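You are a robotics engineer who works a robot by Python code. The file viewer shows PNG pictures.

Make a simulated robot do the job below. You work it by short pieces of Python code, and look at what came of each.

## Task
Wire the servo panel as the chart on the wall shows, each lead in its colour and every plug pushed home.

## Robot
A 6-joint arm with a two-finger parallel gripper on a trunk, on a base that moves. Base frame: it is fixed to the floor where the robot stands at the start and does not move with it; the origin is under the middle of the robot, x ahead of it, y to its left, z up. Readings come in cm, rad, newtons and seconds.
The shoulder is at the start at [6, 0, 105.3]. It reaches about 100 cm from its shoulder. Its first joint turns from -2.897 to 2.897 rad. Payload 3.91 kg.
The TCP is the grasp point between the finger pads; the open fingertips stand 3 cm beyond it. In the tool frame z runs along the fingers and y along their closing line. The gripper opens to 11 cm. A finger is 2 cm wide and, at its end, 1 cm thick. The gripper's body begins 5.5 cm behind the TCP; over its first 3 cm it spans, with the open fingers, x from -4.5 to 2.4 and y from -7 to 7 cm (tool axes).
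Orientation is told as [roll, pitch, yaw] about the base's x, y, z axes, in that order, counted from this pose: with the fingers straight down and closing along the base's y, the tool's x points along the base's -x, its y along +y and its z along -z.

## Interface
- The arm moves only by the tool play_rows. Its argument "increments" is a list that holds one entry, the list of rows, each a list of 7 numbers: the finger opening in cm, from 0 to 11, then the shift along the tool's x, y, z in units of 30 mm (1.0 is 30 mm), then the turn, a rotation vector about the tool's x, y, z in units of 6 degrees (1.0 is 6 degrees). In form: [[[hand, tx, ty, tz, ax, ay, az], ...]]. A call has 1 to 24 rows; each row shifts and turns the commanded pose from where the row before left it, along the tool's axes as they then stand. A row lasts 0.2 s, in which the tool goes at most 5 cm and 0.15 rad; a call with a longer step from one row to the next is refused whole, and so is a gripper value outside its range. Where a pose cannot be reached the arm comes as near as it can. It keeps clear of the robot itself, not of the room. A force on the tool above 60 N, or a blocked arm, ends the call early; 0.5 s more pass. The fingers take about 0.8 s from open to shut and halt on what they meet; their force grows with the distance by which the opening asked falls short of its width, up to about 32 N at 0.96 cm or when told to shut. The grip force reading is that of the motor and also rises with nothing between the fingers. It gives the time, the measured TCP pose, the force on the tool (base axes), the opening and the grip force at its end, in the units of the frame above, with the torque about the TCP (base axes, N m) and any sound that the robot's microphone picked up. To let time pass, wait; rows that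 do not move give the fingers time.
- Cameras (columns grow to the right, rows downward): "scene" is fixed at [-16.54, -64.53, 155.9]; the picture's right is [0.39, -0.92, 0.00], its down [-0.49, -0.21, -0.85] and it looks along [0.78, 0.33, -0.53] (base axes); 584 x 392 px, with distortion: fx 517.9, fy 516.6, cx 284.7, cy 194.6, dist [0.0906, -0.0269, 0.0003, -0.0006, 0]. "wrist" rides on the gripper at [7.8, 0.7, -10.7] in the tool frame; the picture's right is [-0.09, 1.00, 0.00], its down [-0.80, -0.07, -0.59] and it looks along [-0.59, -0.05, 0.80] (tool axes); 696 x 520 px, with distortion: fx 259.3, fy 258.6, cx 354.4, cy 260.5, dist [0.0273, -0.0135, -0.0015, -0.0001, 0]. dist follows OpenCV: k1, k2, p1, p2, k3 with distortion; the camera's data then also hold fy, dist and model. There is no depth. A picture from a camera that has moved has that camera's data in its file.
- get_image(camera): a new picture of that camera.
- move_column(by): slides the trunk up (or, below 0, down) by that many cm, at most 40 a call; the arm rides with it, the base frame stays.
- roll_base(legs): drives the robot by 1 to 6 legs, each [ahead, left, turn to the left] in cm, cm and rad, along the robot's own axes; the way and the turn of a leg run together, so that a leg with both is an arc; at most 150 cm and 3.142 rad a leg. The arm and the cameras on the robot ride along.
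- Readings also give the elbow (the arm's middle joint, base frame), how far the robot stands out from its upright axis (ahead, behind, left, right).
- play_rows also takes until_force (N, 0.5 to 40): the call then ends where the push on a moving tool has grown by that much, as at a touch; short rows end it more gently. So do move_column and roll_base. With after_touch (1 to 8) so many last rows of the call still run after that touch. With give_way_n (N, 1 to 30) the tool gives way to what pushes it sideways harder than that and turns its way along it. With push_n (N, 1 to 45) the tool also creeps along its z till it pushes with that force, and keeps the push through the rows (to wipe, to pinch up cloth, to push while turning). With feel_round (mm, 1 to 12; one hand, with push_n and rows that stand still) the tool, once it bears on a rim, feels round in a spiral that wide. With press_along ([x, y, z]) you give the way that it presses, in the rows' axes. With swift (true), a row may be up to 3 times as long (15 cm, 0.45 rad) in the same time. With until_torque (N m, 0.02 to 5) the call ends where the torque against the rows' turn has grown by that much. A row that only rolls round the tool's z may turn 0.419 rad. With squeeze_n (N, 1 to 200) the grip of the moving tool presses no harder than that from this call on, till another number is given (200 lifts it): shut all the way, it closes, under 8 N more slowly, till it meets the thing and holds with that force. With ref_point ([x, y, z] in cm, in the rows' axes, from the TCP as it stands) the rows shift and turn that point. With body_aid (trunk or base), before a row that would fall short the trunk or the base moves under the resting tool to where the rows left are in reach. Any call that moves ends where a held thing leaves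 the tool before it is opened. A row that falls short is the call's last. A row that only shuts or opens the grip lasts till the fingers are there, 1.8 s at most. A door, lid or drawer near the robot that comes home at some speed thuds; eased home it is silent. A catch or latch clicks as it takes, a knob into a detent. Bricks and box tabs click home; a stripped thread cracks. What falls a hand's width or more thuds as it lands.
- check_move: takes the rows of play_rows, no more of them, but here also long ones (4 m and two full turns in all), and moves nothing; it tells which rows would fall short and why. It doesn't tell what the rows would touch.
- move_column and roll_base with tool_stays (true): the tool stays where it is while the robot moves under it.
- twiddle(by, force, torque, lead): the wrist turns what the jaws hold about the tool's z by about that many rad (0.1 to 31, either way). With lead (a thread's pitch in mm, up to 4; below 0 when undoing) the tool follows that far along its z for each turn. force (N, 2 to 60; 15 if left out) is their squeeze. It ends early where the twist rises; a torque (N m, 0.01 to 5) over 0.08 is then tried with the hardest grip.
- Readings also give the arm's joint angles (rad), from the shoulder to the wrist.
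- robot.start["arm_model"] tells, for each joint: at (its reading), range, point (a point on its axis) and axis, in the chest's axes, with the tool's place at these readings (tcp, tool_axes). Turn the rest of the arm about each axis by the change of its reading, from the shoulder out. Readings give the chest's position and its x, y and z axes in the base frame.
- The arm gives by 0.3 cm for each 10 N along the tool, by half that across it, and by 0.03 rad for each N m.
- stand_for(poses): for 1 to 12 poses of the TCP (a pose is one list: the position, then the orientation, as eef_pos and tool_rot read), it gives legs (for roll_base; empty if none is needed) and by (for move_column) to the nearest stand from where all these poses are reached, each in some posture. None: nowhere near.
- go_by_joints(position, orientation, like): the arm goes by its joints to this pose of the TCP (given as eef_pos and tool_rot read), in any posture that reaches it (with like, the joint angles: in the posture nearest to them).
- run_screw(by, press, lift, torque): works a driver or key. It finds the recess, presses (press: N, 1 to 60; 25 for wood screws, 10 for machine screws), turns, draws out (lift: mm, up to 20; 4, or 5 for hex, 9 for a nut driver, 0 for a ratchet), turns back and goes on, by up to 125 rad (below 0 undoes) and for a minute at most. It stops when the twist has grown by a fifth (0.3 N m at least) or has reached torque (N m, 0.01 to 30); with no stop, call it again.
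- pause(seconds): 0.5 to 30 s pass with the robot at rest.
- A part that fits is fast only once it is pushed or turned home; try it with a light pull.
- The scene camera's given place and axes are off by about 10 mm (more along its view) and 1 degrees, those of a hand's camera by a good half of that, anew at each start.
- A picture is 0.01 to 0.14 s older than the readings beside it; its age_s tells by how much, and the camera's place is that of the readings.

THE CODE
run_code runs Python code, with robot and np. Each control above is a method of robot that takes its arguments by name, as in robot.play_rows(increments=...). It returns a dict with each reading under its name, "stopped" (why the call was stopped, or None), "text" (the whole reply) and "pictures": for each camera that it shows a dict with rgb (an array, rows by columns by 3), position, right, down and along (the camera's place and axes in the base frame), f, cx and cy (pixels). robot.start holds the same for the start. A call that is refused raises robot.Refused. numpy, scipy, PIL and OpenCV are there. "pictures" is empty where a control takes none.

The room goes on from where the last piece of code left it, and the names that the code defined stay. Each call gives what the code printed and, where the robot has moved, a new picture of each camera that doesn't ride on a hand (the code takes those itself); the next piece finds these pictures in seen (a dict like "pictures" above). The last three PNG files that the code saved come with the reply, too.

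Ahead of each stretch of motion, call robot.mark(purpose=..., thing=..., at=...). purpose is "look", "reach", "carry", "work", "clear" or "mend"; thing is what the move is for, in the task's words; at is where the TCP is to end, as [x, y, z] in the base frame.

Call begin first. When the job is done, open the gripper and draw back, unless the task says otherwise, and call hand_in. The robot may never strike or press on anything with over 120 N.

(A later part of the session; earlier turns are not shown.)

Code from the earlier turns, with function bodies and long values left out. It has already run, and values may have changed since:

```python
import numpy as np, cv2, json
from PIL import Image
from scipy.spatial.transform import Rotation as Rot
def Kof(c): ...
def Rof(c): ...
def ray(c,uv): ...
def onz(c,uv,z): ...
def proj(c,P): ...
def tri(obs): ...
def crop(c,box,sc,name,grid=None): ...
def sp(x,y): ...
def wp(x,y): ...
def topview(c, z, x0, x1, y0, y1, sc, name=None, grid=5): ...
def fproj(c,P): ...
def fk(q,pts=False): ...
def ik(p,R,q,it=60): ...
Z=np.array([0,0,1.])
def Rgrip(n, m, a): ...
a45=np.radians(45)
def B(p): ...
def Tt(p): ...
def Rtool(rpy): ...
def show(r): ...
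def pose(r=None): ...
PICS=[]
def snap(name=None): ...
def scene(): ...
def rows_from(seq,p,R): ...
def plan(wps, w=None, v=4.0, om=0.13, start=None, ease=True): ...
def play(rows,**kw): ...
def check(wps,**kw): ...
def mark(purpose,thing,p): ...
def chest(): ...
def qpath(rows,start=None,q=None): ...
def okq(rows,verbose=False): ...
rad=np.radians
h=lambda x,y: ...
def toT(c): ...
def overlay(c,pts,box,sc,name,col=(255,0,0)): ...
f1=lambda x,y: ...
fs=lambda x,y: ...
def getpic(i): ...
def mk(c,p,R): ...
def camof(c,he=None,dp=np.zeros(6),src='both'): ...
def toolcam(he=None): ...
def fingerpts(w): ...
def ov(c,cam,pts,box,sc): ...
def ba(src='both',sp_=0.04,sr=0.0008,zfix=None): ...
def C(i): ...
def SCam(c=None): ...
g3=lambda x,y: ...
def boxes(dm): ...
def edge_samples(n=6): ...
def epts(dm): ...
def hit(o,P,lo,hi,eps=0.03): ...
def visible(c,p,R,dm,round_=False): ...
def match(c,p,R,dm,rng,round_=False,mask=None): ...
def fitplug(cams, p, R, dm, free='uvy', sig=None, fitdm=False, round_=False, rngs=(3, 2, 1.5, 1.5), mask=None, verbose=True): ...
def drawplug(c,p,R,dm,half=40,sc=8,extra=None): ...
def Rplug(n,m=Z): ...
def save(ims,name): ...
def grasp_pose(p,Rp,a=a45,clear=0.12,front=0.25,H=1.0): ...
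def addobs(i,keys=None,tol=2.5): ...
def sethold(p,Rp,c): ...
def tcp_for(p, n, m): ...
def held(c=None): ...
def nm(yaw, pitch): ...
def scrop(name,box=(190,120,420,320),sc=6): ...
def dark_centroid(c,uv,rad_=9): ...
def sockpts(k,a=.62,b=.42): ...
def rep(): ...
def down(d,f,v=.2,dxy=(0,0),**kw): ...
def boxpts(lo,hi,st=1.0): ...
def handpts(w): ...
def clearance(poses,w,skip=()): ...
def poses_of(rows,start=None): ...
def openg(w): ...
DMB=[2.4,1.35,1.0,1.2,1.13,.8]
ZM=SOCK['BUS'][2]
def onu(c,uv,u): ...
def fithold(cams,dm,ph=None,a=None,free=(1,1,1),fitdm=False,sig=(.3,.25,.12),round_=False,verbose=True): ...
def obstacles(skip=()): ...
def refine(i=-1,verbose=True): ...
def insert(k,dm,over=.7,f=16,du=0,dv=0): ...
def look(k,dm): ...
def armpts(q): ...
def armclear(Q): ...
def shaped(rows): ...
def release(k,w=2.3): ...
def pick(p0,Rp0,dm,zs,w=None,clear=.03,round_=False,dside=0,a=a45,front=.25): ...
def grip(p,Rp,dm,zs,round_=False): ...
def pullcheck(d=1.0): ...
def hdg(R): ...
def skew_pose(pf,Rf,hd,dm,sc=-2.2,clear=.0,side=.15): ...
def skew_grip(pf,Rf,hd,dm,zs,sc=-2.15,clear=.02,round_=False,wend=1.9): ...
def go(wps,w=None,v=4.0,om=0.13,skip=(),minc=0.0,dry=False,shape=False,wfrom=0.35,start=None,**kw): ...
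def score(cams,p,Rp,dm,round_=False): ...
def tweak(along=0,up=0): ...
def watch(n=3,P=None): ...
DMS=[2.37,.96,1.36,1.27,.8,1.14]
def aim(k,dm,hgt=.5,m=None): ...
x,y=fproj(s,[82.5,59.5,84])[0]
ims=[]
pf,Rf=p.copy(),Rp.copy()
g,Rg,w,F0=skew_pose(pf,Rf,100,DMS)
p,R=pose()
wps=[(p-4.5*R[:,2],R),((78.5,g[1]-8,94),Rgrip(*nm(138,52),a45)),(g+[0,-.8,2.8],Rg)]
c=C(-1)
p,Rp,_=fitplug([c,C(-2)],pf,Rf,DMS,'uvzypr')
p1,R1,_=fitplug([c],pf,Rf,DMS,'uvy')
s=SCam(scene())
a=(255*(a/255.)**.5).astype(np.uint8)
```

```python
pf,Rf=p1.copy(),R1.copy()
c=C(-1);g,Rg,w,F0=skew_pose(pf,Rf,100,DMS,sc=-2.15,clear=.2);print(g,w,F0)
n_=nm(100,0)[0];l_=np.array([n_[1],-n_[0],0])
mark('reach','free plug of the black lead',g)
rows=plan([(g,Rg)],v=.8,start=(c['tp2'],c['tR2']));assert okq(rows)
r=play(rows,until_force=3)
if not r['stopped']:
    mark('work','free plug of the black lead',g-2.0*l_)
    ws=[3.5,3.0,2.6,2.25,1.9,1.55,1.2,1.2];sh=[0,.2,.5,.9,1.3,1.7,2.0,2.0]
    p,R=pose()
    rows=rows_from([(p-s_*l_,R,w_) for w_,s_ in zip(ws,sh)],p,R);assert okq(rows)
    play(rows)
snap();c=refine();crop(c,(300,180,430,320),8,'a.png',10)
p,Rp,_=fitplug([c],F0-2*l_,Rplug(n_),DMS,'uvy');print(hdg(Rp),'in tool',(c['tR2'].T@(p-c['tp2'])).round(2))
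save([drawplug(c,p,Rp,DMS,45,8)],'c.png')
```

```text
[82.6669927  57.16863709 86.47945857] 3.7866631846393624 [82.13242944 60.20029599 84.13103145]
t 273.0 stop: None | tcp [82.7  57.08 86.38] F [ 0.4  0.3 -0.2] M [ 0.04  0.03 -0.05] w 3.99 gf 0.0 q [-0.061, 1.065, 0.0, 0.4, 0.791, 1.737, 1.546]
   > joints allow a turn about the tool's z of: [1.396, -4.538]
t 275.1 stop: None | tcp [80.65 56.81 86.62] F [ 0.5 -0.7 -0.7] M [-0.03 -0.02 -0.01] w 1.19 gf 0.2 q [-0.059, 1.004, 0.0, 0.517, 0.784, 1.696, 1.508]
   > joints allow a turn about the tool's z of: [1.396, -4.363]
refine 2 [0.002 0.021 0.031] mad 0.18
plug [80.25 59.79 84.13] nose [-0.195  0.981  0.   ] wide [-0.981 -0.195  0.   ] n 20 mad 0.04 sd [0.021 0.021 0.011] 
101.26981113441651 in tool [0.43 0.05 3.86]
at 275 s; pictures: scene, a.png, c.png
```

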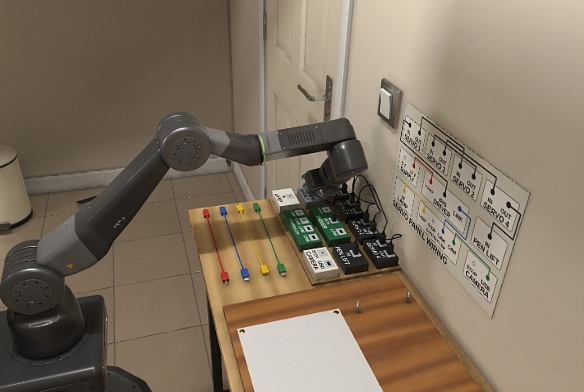

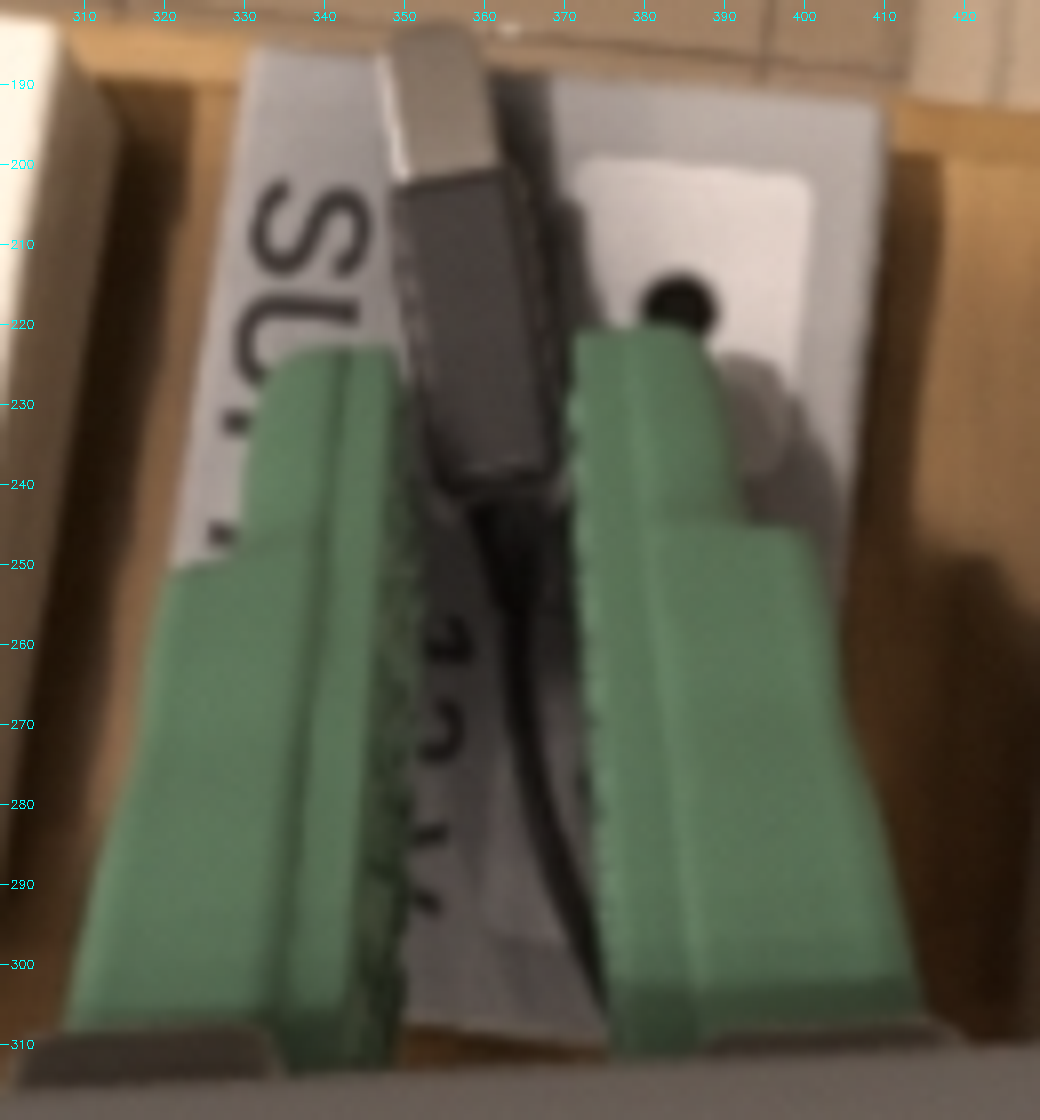

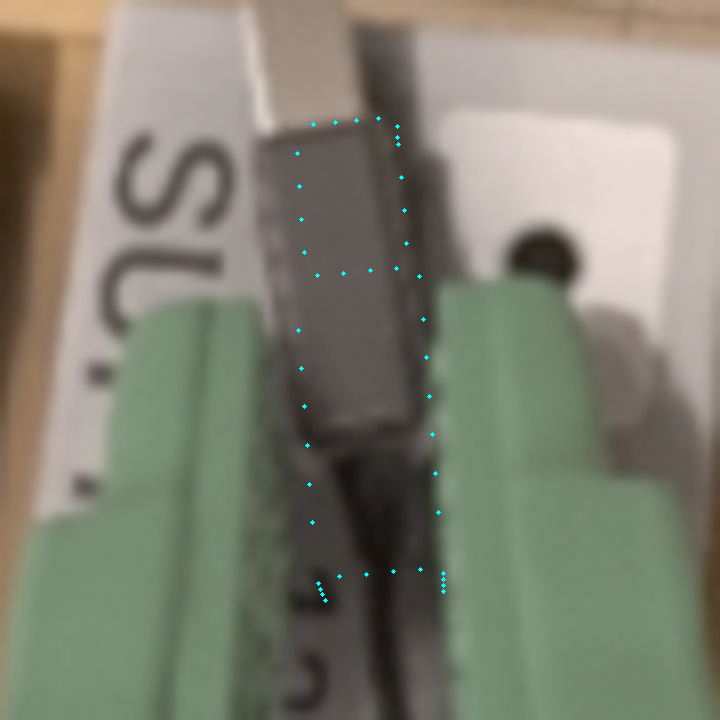

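```python
c=C(-1)
f0=onz(c,(357.5,201.5),ZM+1.36)-Z*.68;print(f0)
p,Rp,_=fitplug([c],f0,Rplug(nm(106,0)[0]),DMS,'uvy');print(hdg(Rp),'in tool',(c['tR2'].T@(p-c['tp2'])).round(2))
p2,R2,_=fitplug([c],p,Rp,DMS,'uvyr');print(hdg(R2),R2[:,2])
save([drawplug(c,p,Rp,DMS,45,8),drawplug(c,p2,R2,DMS,45,8)],'c.png')
tip=c['tp2']+c['tR2']@np.array([-1,0,3]);print('lower corner',tip,tip[2]-ZM)
scrop('b.png',(280,150,380,240),10)
```

```text
[79.88276952 60.92499771 84.13103145]
plug [79.84 60.93 84.13] nose [-0.258  0.966  0.   ] wide [-0.966 -0.258  0.   ] n 33 mad 0.3 sd [0.012 0.016 0.008] 
104.9229093182783 in tool [ 1.28 -0.16  4.71]
plug [79.88 60.96 84.13] nose [-0.232  0.973  0.   ] wide [-0.957 -0.228 -0.181] n 48 mad 0.25 sd [0.018 0.014 0.011 0.024] 
103.3891589707081 [-0.17599751 -0.04189333  0.98349877]
lower corner [80.48639585 58.18412377 83.72775175] 0.27672029717952284
at 275 s; pictures: c.png, b.png
```

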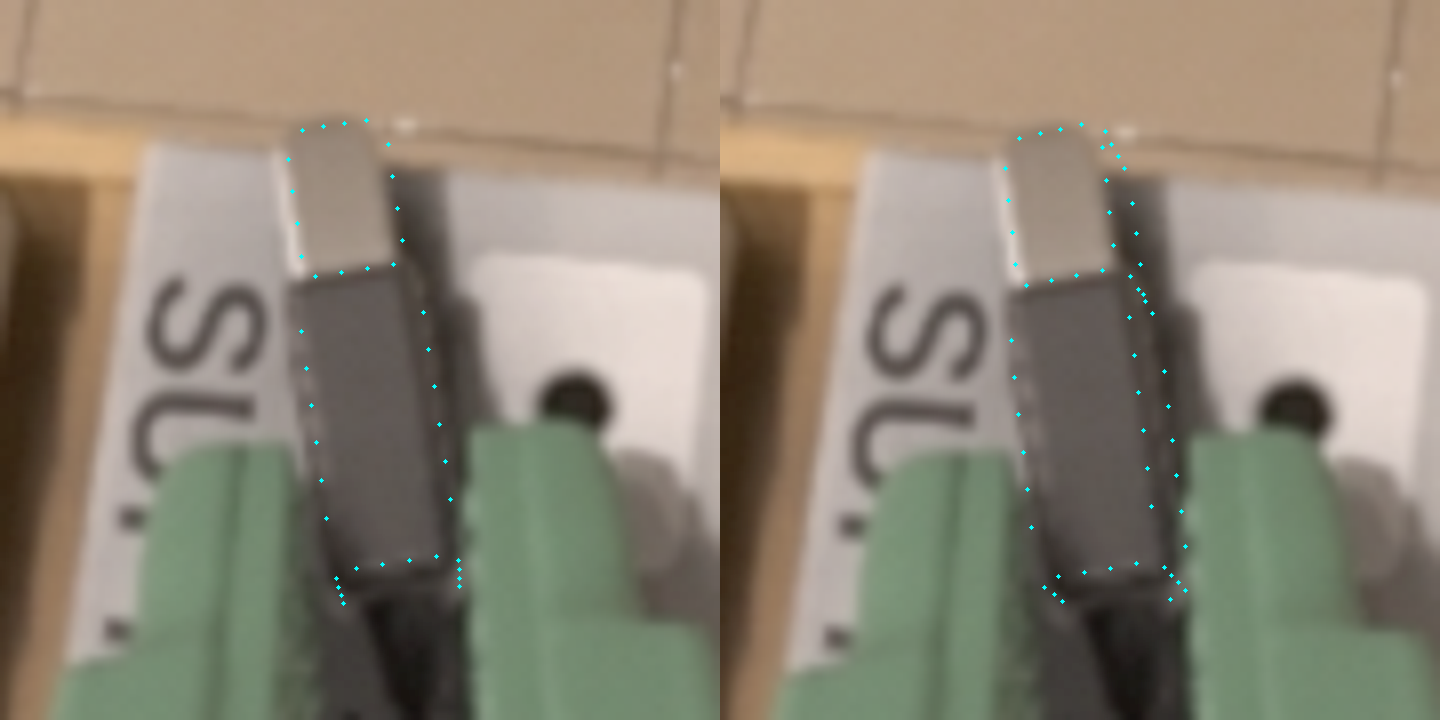

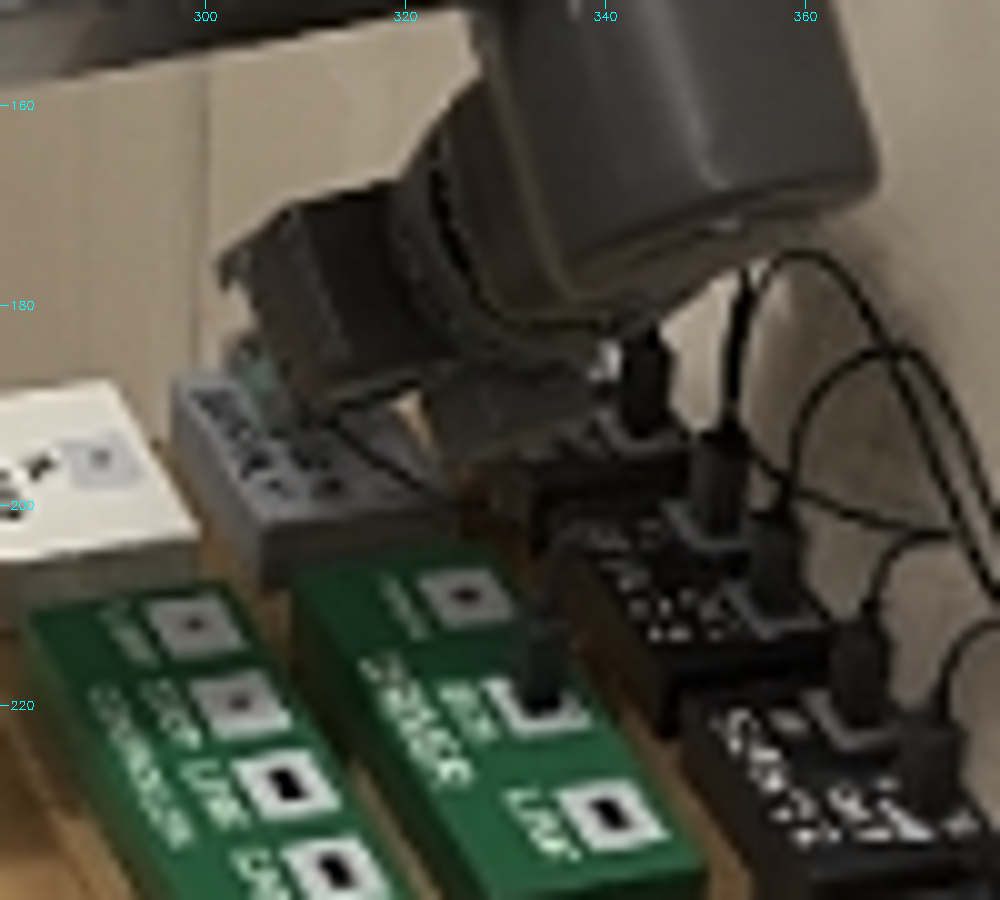

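```python
pf,Rf=p.copy(),Rp.copy()
def corner_pose(pf,Rf,x,z,w,R,s=-1.15):
    l=-Rf[:,1];P=pf+s*Rf[:,0]+l*(.48+x);P[2]=ZM+z
    return P-R@np.array([-1,-w/2,3])
c=C(-1);R=c['tR2'];p0=c['tp2']
t=corner_pose(pf,Rf,-1.3,.95,2.5,R);print(p0,t)
mark('reach','free plug of the black lead',t)
rows=rows_from([(p0+Z*.15,R,2.5),(p0+Z*.4,R,2.5),((p0+t)/2+Z*.25,R,2.5),(t,R,2.5)],p0,R);assert okq(rows)
play(rows)
snap();c=refine();crop(c,(300,180,430,320),8,'a.png',10)
p,Rp,_=fitplug([c],pf,Rf,DMS,'uvy');print(hdg(Rp),'in tool',(c['tR2'].T@(p-c['tp2'])).round(2))
save([drawplug(c,p,Rp,DMS,45,8)],'c.png')
```

```text
[80.72241447 56.78813257 86.55538393] [80.81151313 58.43352894 87.23340814]
t 276.3 stop: None | tcp [80.73 58.56 87.18] F [-0.2 -0.1  0.5] M [-0.02  0.01 -0.03] w 2.49 gf 0.0 q [-0.082, 1.004, 0.0, 0.497, 0.787, 1.695, 1.539]
   > joints allow a turn about the tool's z of: [1.396, -4.538]
refine 2 [ 0.054 -0.007  0.034] mad 0.31
plug [79.82 60.77 84.13] nose [-0.294  0.956  0.   ] wide [-0.956 -0.294  0.   ] n 26 mad 0.14 sd [0.021 0.055 0.008] 
107.11682143879614 in tool [-0.49 -0.64  3.95]
at 277 s; pictures: scene, a.png, c.png
```

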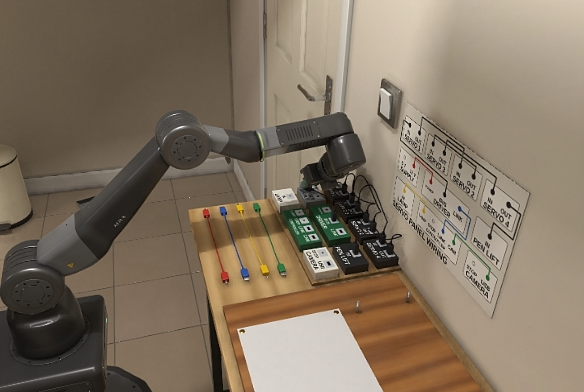

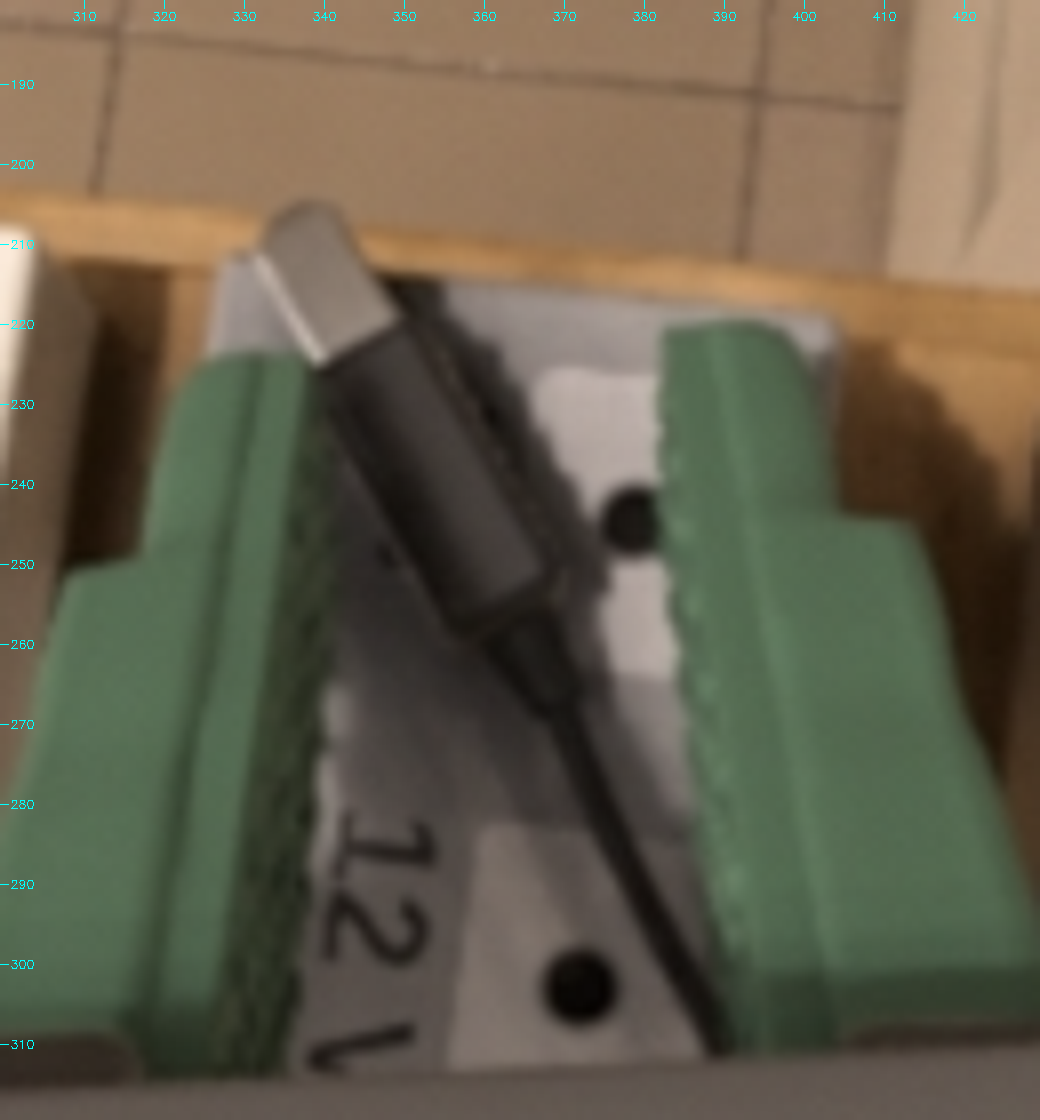

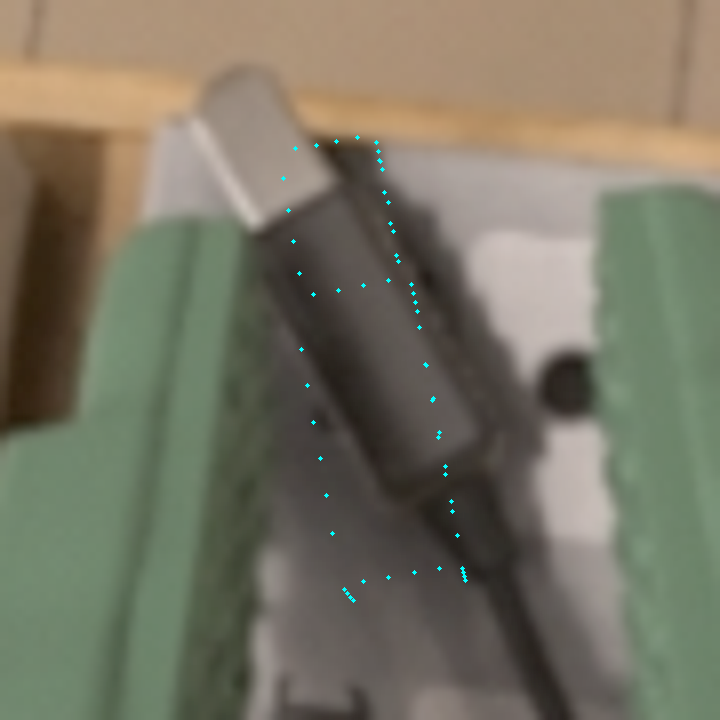

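```python
c=C(-1)
f0=onz(c,(344,222),ZM+1.36)-Z*.68;t0=onz(c,(362,254),ZM+1.36)-Z*.68;print(f0,t0,np.degrees(np.arctan2(*(f0-t0)[[1,0]])),np.linalg.norm(f0-t0))
ims=[]
for ro in (0,-10,-20):
    R0=Rplug(f0-t0)@Rot.from_rotvec([rad(ro),0,0]).as_matrix()
    p2,R2,_=fitplug([c],f0-R0[:,1]*0+R0[:,1]*np.sin(rad(ro))*.68,R0,DMS,'uvyr');print(hdg(R2),R2[:,2],score([c],p2,R2,DMS))
    ims.append(drawplug(c,p2,R2,DMS,38,8))
save(ims,'c.png')
a=c['rgb'][195:280,320:395];a=(255*(a/255.)**.55).astype(np.uint8);Image.fromarray(a).resize((75*13,85*13),Image.LANCZOS).save('a.png')
scrop('b.png',(280,150,380,240),10)
```

```text
[79.25014968 61.41142674 84.13103145] [80.67359297 59.45149393 84.13103145] 125.98983400423676 2.4222979595881173
plug [79.36 61.44 84.13] nose [-0.557  0.83   0.   ] wide [-0.827 -0.555 -0.087] n 36 mad 0.19 sd [0.029 0.021 0.013 0.048] 
123.85810921729863 [-0.07224702 -0.04847134  0.99620826] 0.24576118258036558
plug [79.29 61.39 84.15] nose [-0.589  0.808  0.   ] wide [-0.807 -0.589 -0.04 ] n 33 mad 0.16 sd [0.033 0.026 0.015 0.046] 
126.09150365089019 [-0.03198507 -0.02331665  0.99921634] 0.3852056040815182
plug [79.53 61.54 84.21] nose [-0.569  0.823  0.   ] wide [-0.729 -0.504 -0.463] n 41 mad 0.23 sd [0.015 0.016 0.011 0.019] 
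124.65477296790901 [-0.38097043 -0.26335176  0.88628854] 0.37203172313556904
at 277 s; pictures: c.png, a.png, b.png
```

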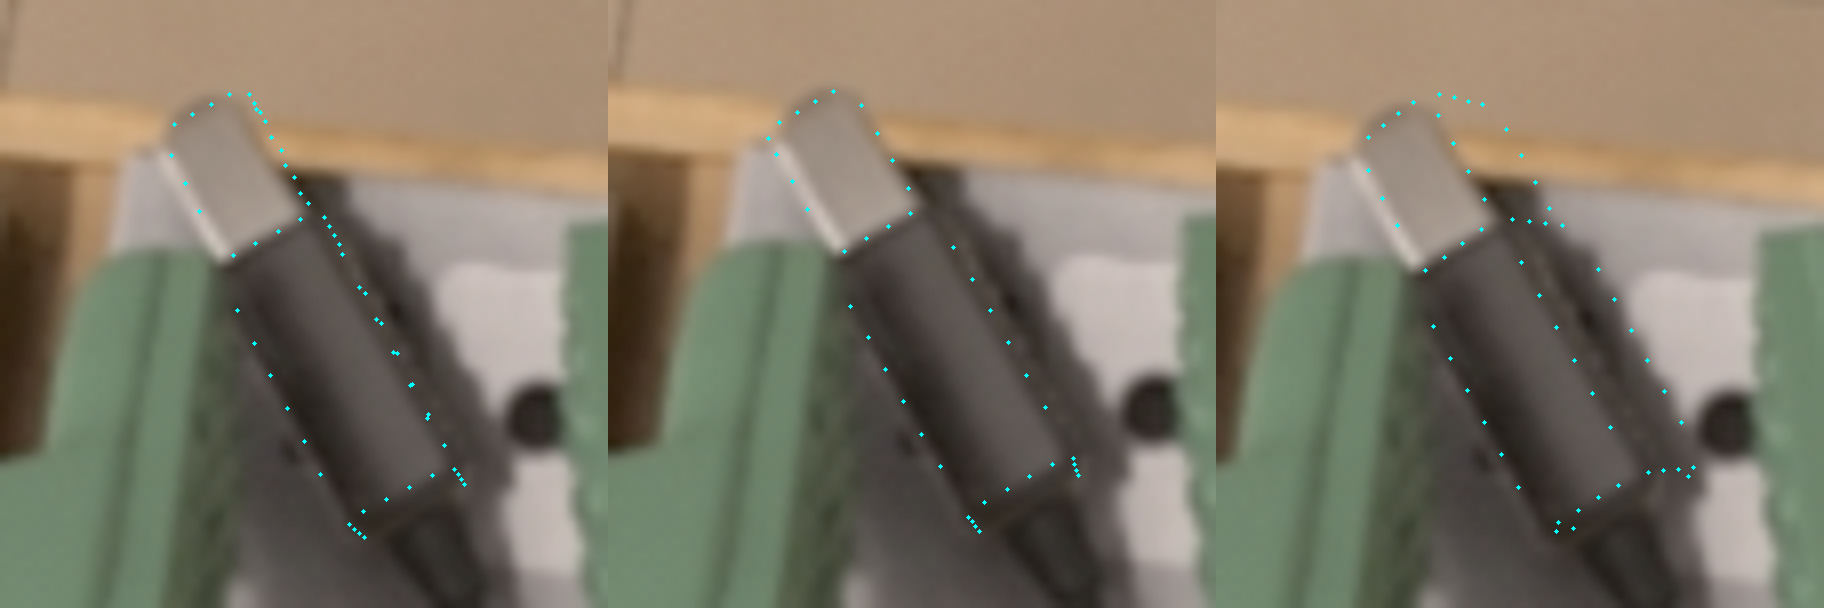

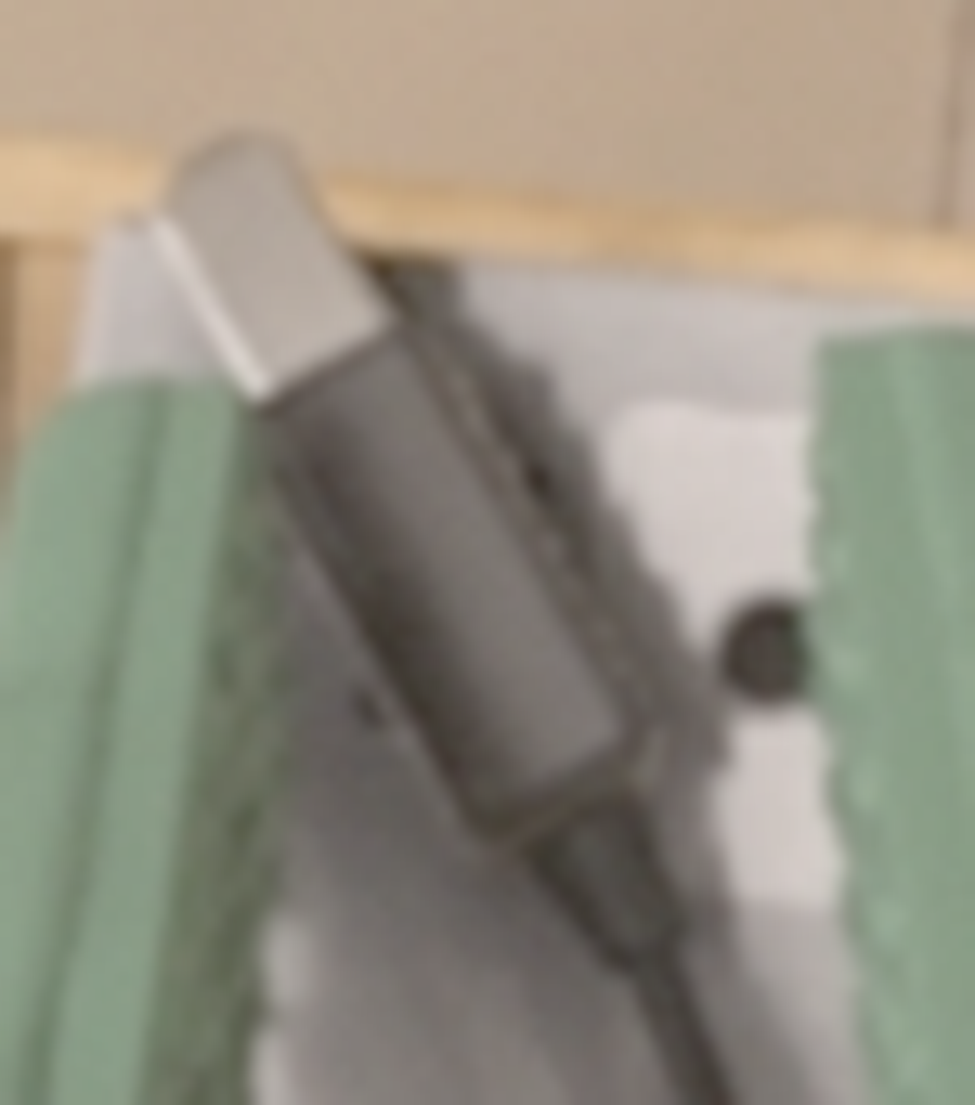

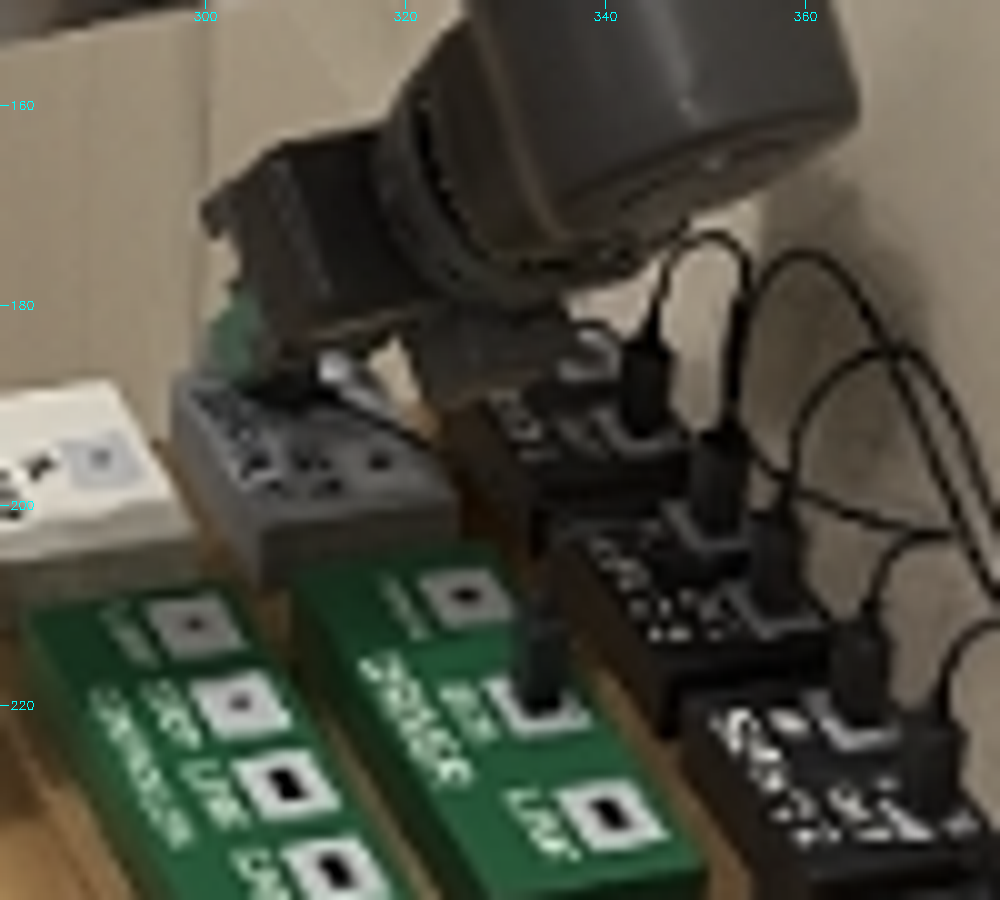

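```python
pf=np.array([79.29,61.39,84.13]);Rf=Rplug(nm(126,0)[0])
c=C(-1);R=c['tR2'];p0=c['tp2']
cn=p0+R@np.array([-1,-1.25,3]);d=Rf.T@(cn-pf);print('corner now s,x,z',d[0],-d[1]-.48,cn[2]-ZM)
path=[(-1.35,.9,-1.05),(-1.15,.92,-1.0),(-.95,1.1,-1.05),(-.7,1.27,-1.12),(-.42,1.35,-1.2),(-.12,1.37,-1.28),(.15,1.37,-1.36),(.35,1.35,-1.42)]
seq=[(corner_pose(pf,Rf,x,z,2.5,R,s),R,2.5) for x,z,s in path]
mark('work','free plug of the black lead',seq[-1][0])
rows=rows_from(seq,p0,R);assert okq(rows);print(np.round(rows,2))
play(rows)
snap();c=refine();crop(c,(300,180,430,320),8,'a.png',10)
```

```text
corner now s,x,z -1.4752336607300345 -1.4169421464419423 0.9927159675015815
[[-0.27  2.14 -0.82  3.61  1.59  3.55  0.  ]
 [-0.27  2.13 -0.82  3.61  1.58  3.55  0.  ]
 [-0.28  2.13 -0.82  3.61  1.59  3.55  0.  ]
 [-0.28  2.13 -0.81  3.6   1.59  3.54  0.  ]
 [-0.29  2.13 -0.82  3.6   1.59  3.54  0.  ]
 [-0.29  2.13 -0.83  3.6   1.58  3.53  0.  ]
 [-0.29  2.13 -0.84  3.6   1.58  3.53  0.  ]
 [-0.29  2.14 -0.84  3.6   1.58  3.52  0.  ]]
Traceback (most recent call last):
  File "code98", line 7, in <module>
    rows=rows_from(seq,p0,R);assert okq(rows);print(np.round(rows,2))
                                    ~~~^^^^^^
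AssertionError
at 277 s; pictures: none, as the robot has not moved
```

```python
import types
used=set()
for k_,f in list(globals().items()):
    if isinstance(f,types.FunctionType) and f.__code__.co_filename.startswith('code'):
        def walk(co):
            s=set(co.co_names)
            for x in co.co_consts:
                if isinstance(x,types.CodeType): s|=walk(x)
            return s
        used|={x for x in walk(f.__code__) if x in globals() and not callable(globals()[x]) and not isinstance(globals()[x],types.ModuleType)}
print(sorted(used))
```

```text
['AX', 'CP', 'CR', 'DD', 'EA', 'EB', 'EF', 'FILLED', 'FOBS', 'HE', 'JI', 'KEYS', 'MI', 'MODS', 'NAME', 'OBS', 'PICS', 'PT', 'R0', 'RNG', 'RT', 'S0T', 'SC', 'SOBS', 'SOCK', 'ST', 'T', 'T0', 'W0T', 'Z', 'ZM', 'ZT', 'q0', 'robot', 'x']
at 277 s; pictures: none, as the robot has not moved
```

```python
R0=np.diag([-1.,1,-1])
def Rtool(rpy): return Rot.from_euler('xyz',rpy).as_matrix()@np.diag([-1.,1,-1])
print(np.abs(pose()[1]-PICS[-1]['tR']).max())
c=C(-1);R=c['tR2'];p0=c['tp2']
seq=[(corner_pose(pf,Rf,x,z,2.5,R,s),R,2.5) for x,z,s in path]
mark('work','free plug of the black lead',seq[-1][0])
rows=rows_from(seq,p0,R);assert okq(rows);print(np.round(rows,2))
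play(rows)
snap();c=refine();crop(c,(300,180,430,320),8,'a.png',10)
```

```text
0.0
[[ 2.5   0.08 -0.04  0.12  0.    0.    0.  ]
 [ 2.5   0.04  0.05  0.03  0.    0.    0.  ]
 [ 2.5   0.05  0.07 -0.03  0.    0.    0.  ]
 [ 2.5   0.05  0.09 -0.03  0.    0.    0.  ]
 [ 2.5   0.03  0.1  -0.01  0.    0.    0.  ]
 [ 2.5   0.02  0.1   0.01  0.    0.    0.  ]
 [ 2.5   0.01  0.09  0.01  0.    0.    0.  ]
 [ 2.5   0.    0.07  0.01  0.    0.    0.  ]]
t 278.5 stop: None | tcp [82.04 59.7  87.56] F [0.2 0.4 0.2] M [-0.01 -0.    0.03] w 2.49 gf 0.0 q [-0.096, 1.042, 0.0, 0.414, 0.791, 1.717, 1.583]
   > joints allow a turn about the tool's z of: [1.396, -4.538]
at 279 s; pictures: scene, a.png
```

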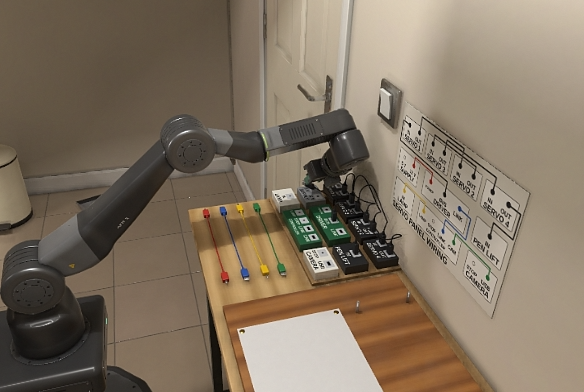

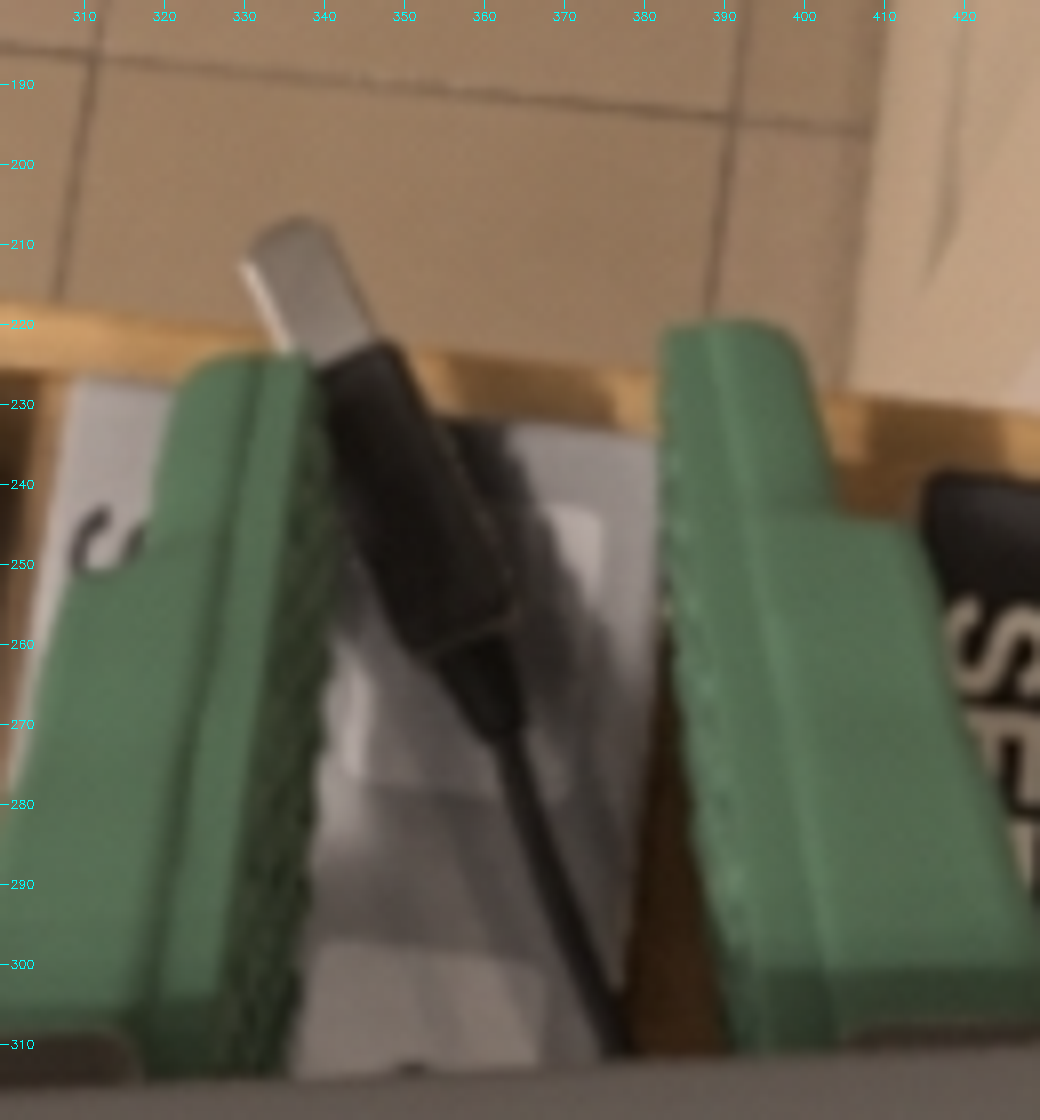

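```python
c=C(-1)
f0=onz(c,(343.5,223.5),ZM+1.45)-Z*.68;t0=onz(c,(357.5,258.5),ZM+1.45)-Z*.68;print(f0,t0,np.degrees(np.arctan2(*(f0-t0)[[1,0]])),np.linalg.norm(f0-t0))
ims=[]
for ro in (0,15,30):
    Ra=Rplug(f0-t0)@Rot.from_rotvec([rad(ro),0,0]).as_matrix()
    p2,R2,_=fitplug([c],f0+Ra[:,1]*np.sin(rad(ro))*.3,Ra,DMS,'uvyr');print(hdg(R2),R2[:,2],score([c],p2,R2,DMS))
    ims.append(drawplug(c,p2,R2,DMS,38,8))
save(ims,'c.png')
a=c['rgb'][195:280,320:395];a=(255*(a/255.)**.5).astype(np.uint8);Image.fromarray(a).resize((75*13,85*13),Image.LANCZOS).save('a.png')
s=SCam(scene());a=s['rgb'][160:235,290:365];a=(255*(a/255.)**.55).astype(np.uint8);Image.fromarray(a).resize((975,975),Image.BICUBIC).save('b.png')
print('corner',c['tp2']+c['tR2']@np.array([-1,-1.25,3]))
```

```text
[80.45946744 62.46101783 84.22103145] [81.66333231 60.26401526 84.22103145] 118.72088530445171 2.5052167422526033
plug [80.4  62.42 84.22] nose [-0.497  0.868  0.   ] wide [-0.868 -0.496 -0.018] n 31 mad 0.09 sd [0.029 0.022 0.014 0.03 ] 
119.77352236438057 [-0.01563901 -0.00894695  0.99983767] 0.4169814912671973
plug [80.42 62.42 84.24] nose [-0.492  0.87   0.   ] wide [-0.87  -0.492 -0.031] n 32 mad 0.19 sd [0.028 0.022 0.013 0.03 ] 
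119.49938018923109 [-0.02660708 -0.01505318  0.99953262] 0.3834370172132362
plug [80.36 62.37 84.3 ] nose [-0.429  0.903  0.   ] wide [-0.869 -0.412  0.275] n 27 mad 0.16 sd [0.017 0.018 0.019 0.041] 
115.3784958241565 [0.24812825 0.11770585 0.96154964] 0.23287251268099796
corner [80.64631757 60.76001547 84.66733894]
at 279 s; pictures: c.png, a.png, b.png
```

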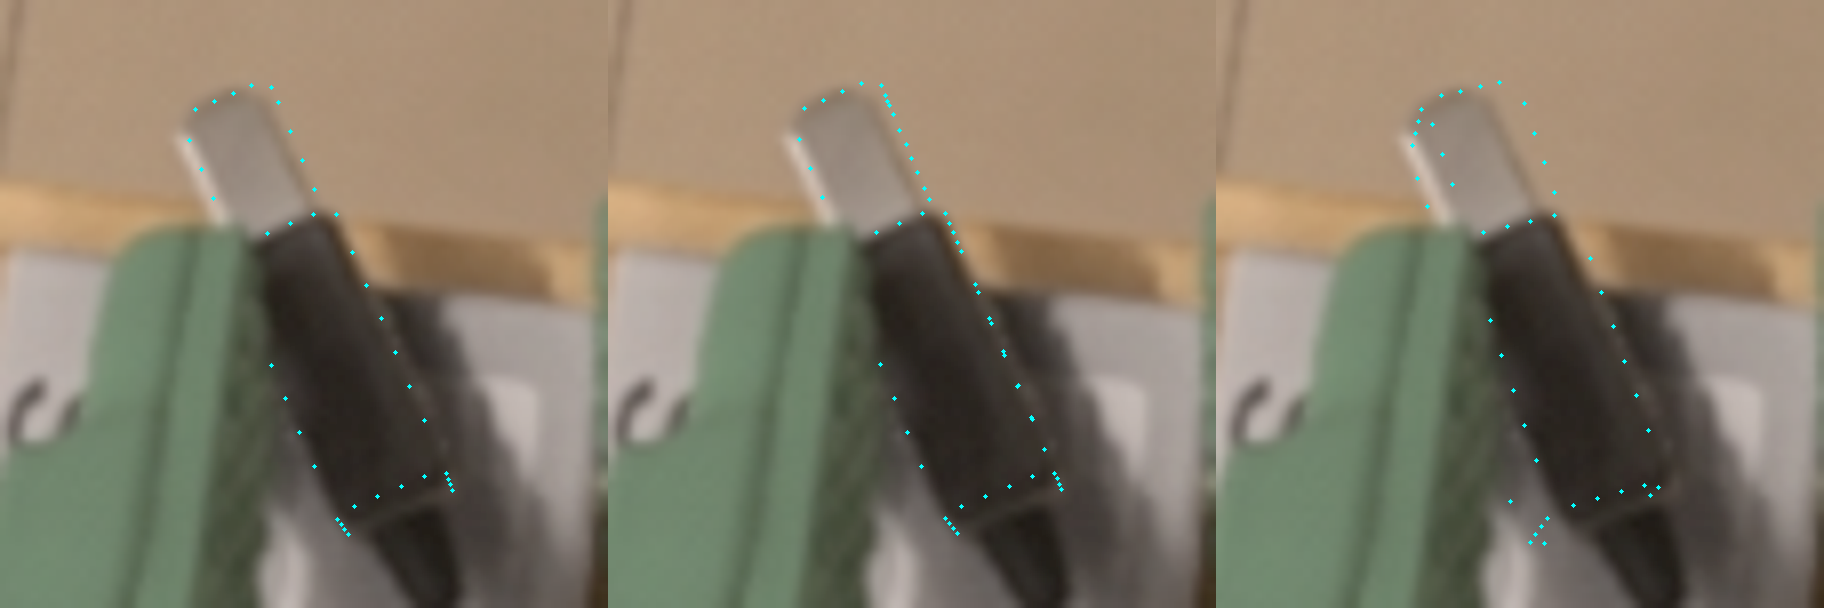

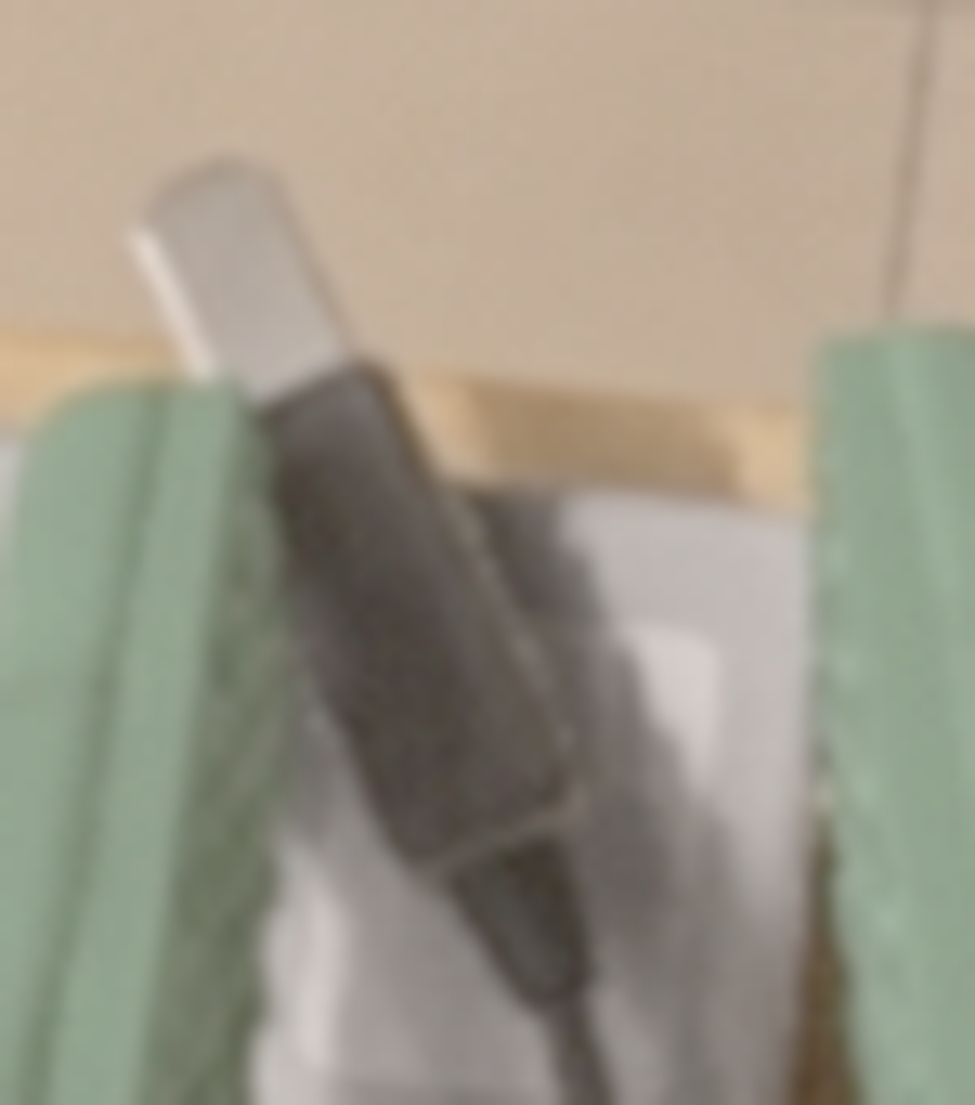

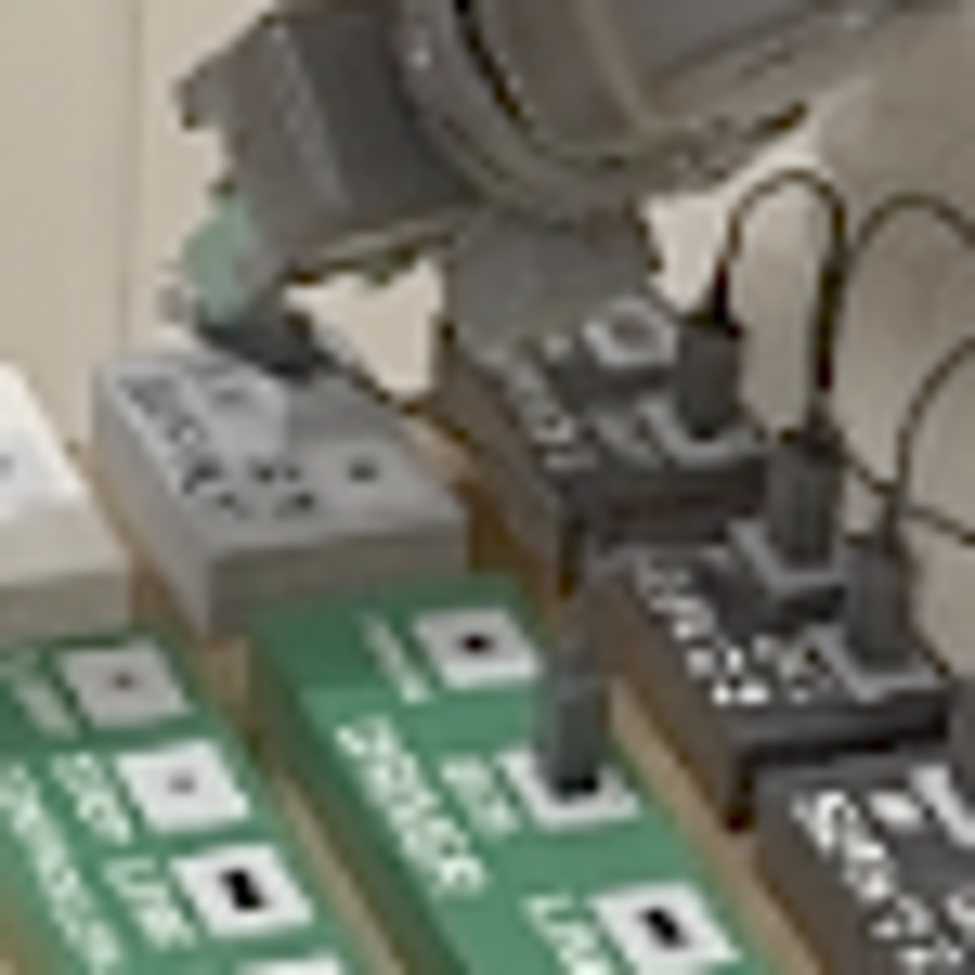

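```python
c=C(-1);R=c['tR2'];p0=c['tp2'];l_=R[:,1]
seq=[(p0-Z*.2,R,2.5),(p0-Z*.36-.1*l_,R,2.0),(p0-Z*.38-.3*l_,R,1.5),(p0-Z*.38-.5*l_,R,1.0),(p0-Z*.38-.5*l_,R,.5),(p0-Z*.38-.5*l_,R,.5)]
mark('mend','free plug of the black lead',seq[-1][0])
rows=rows_from(seq,p0,R);assert okq(rows)
play(rows)
snap();c=refine();crop(c,(300,180,430,320),8,'a.png',10)
s=SCam(scene());a=s['rgb'][160:235,290:365];a=(255*(a/255.)**.55).astype(np.uint8);Image.fromarray(a).resize((975,975),Image.BICUBIC).save('b.png')
print('corner',c['tp2']+c['tR2']@np.array([-1,0,3])-[0,0,ZM])
```

```text
t 280.2 stop: None | tcp [81.6  59.54 87.33] F [-0.3 -0.   0.3] M [-0.01  0.01  0.02] w 1.02 gf 17.1 q [-0.096, 1.025, 0.0, 0.454, 0.785, 1.698, 1.562]
   > mean force: [0.34, -0.07, -0.02]
   > joints allow a turn about the tool's z of: [1.396, -4.538]
refine 2 [ 0.035  0.009 -0.067] mad 0.22
corner [81.40047421 60.88257875  0.97412074]
at 280 s; pictures: scene, a.png, b.png
```

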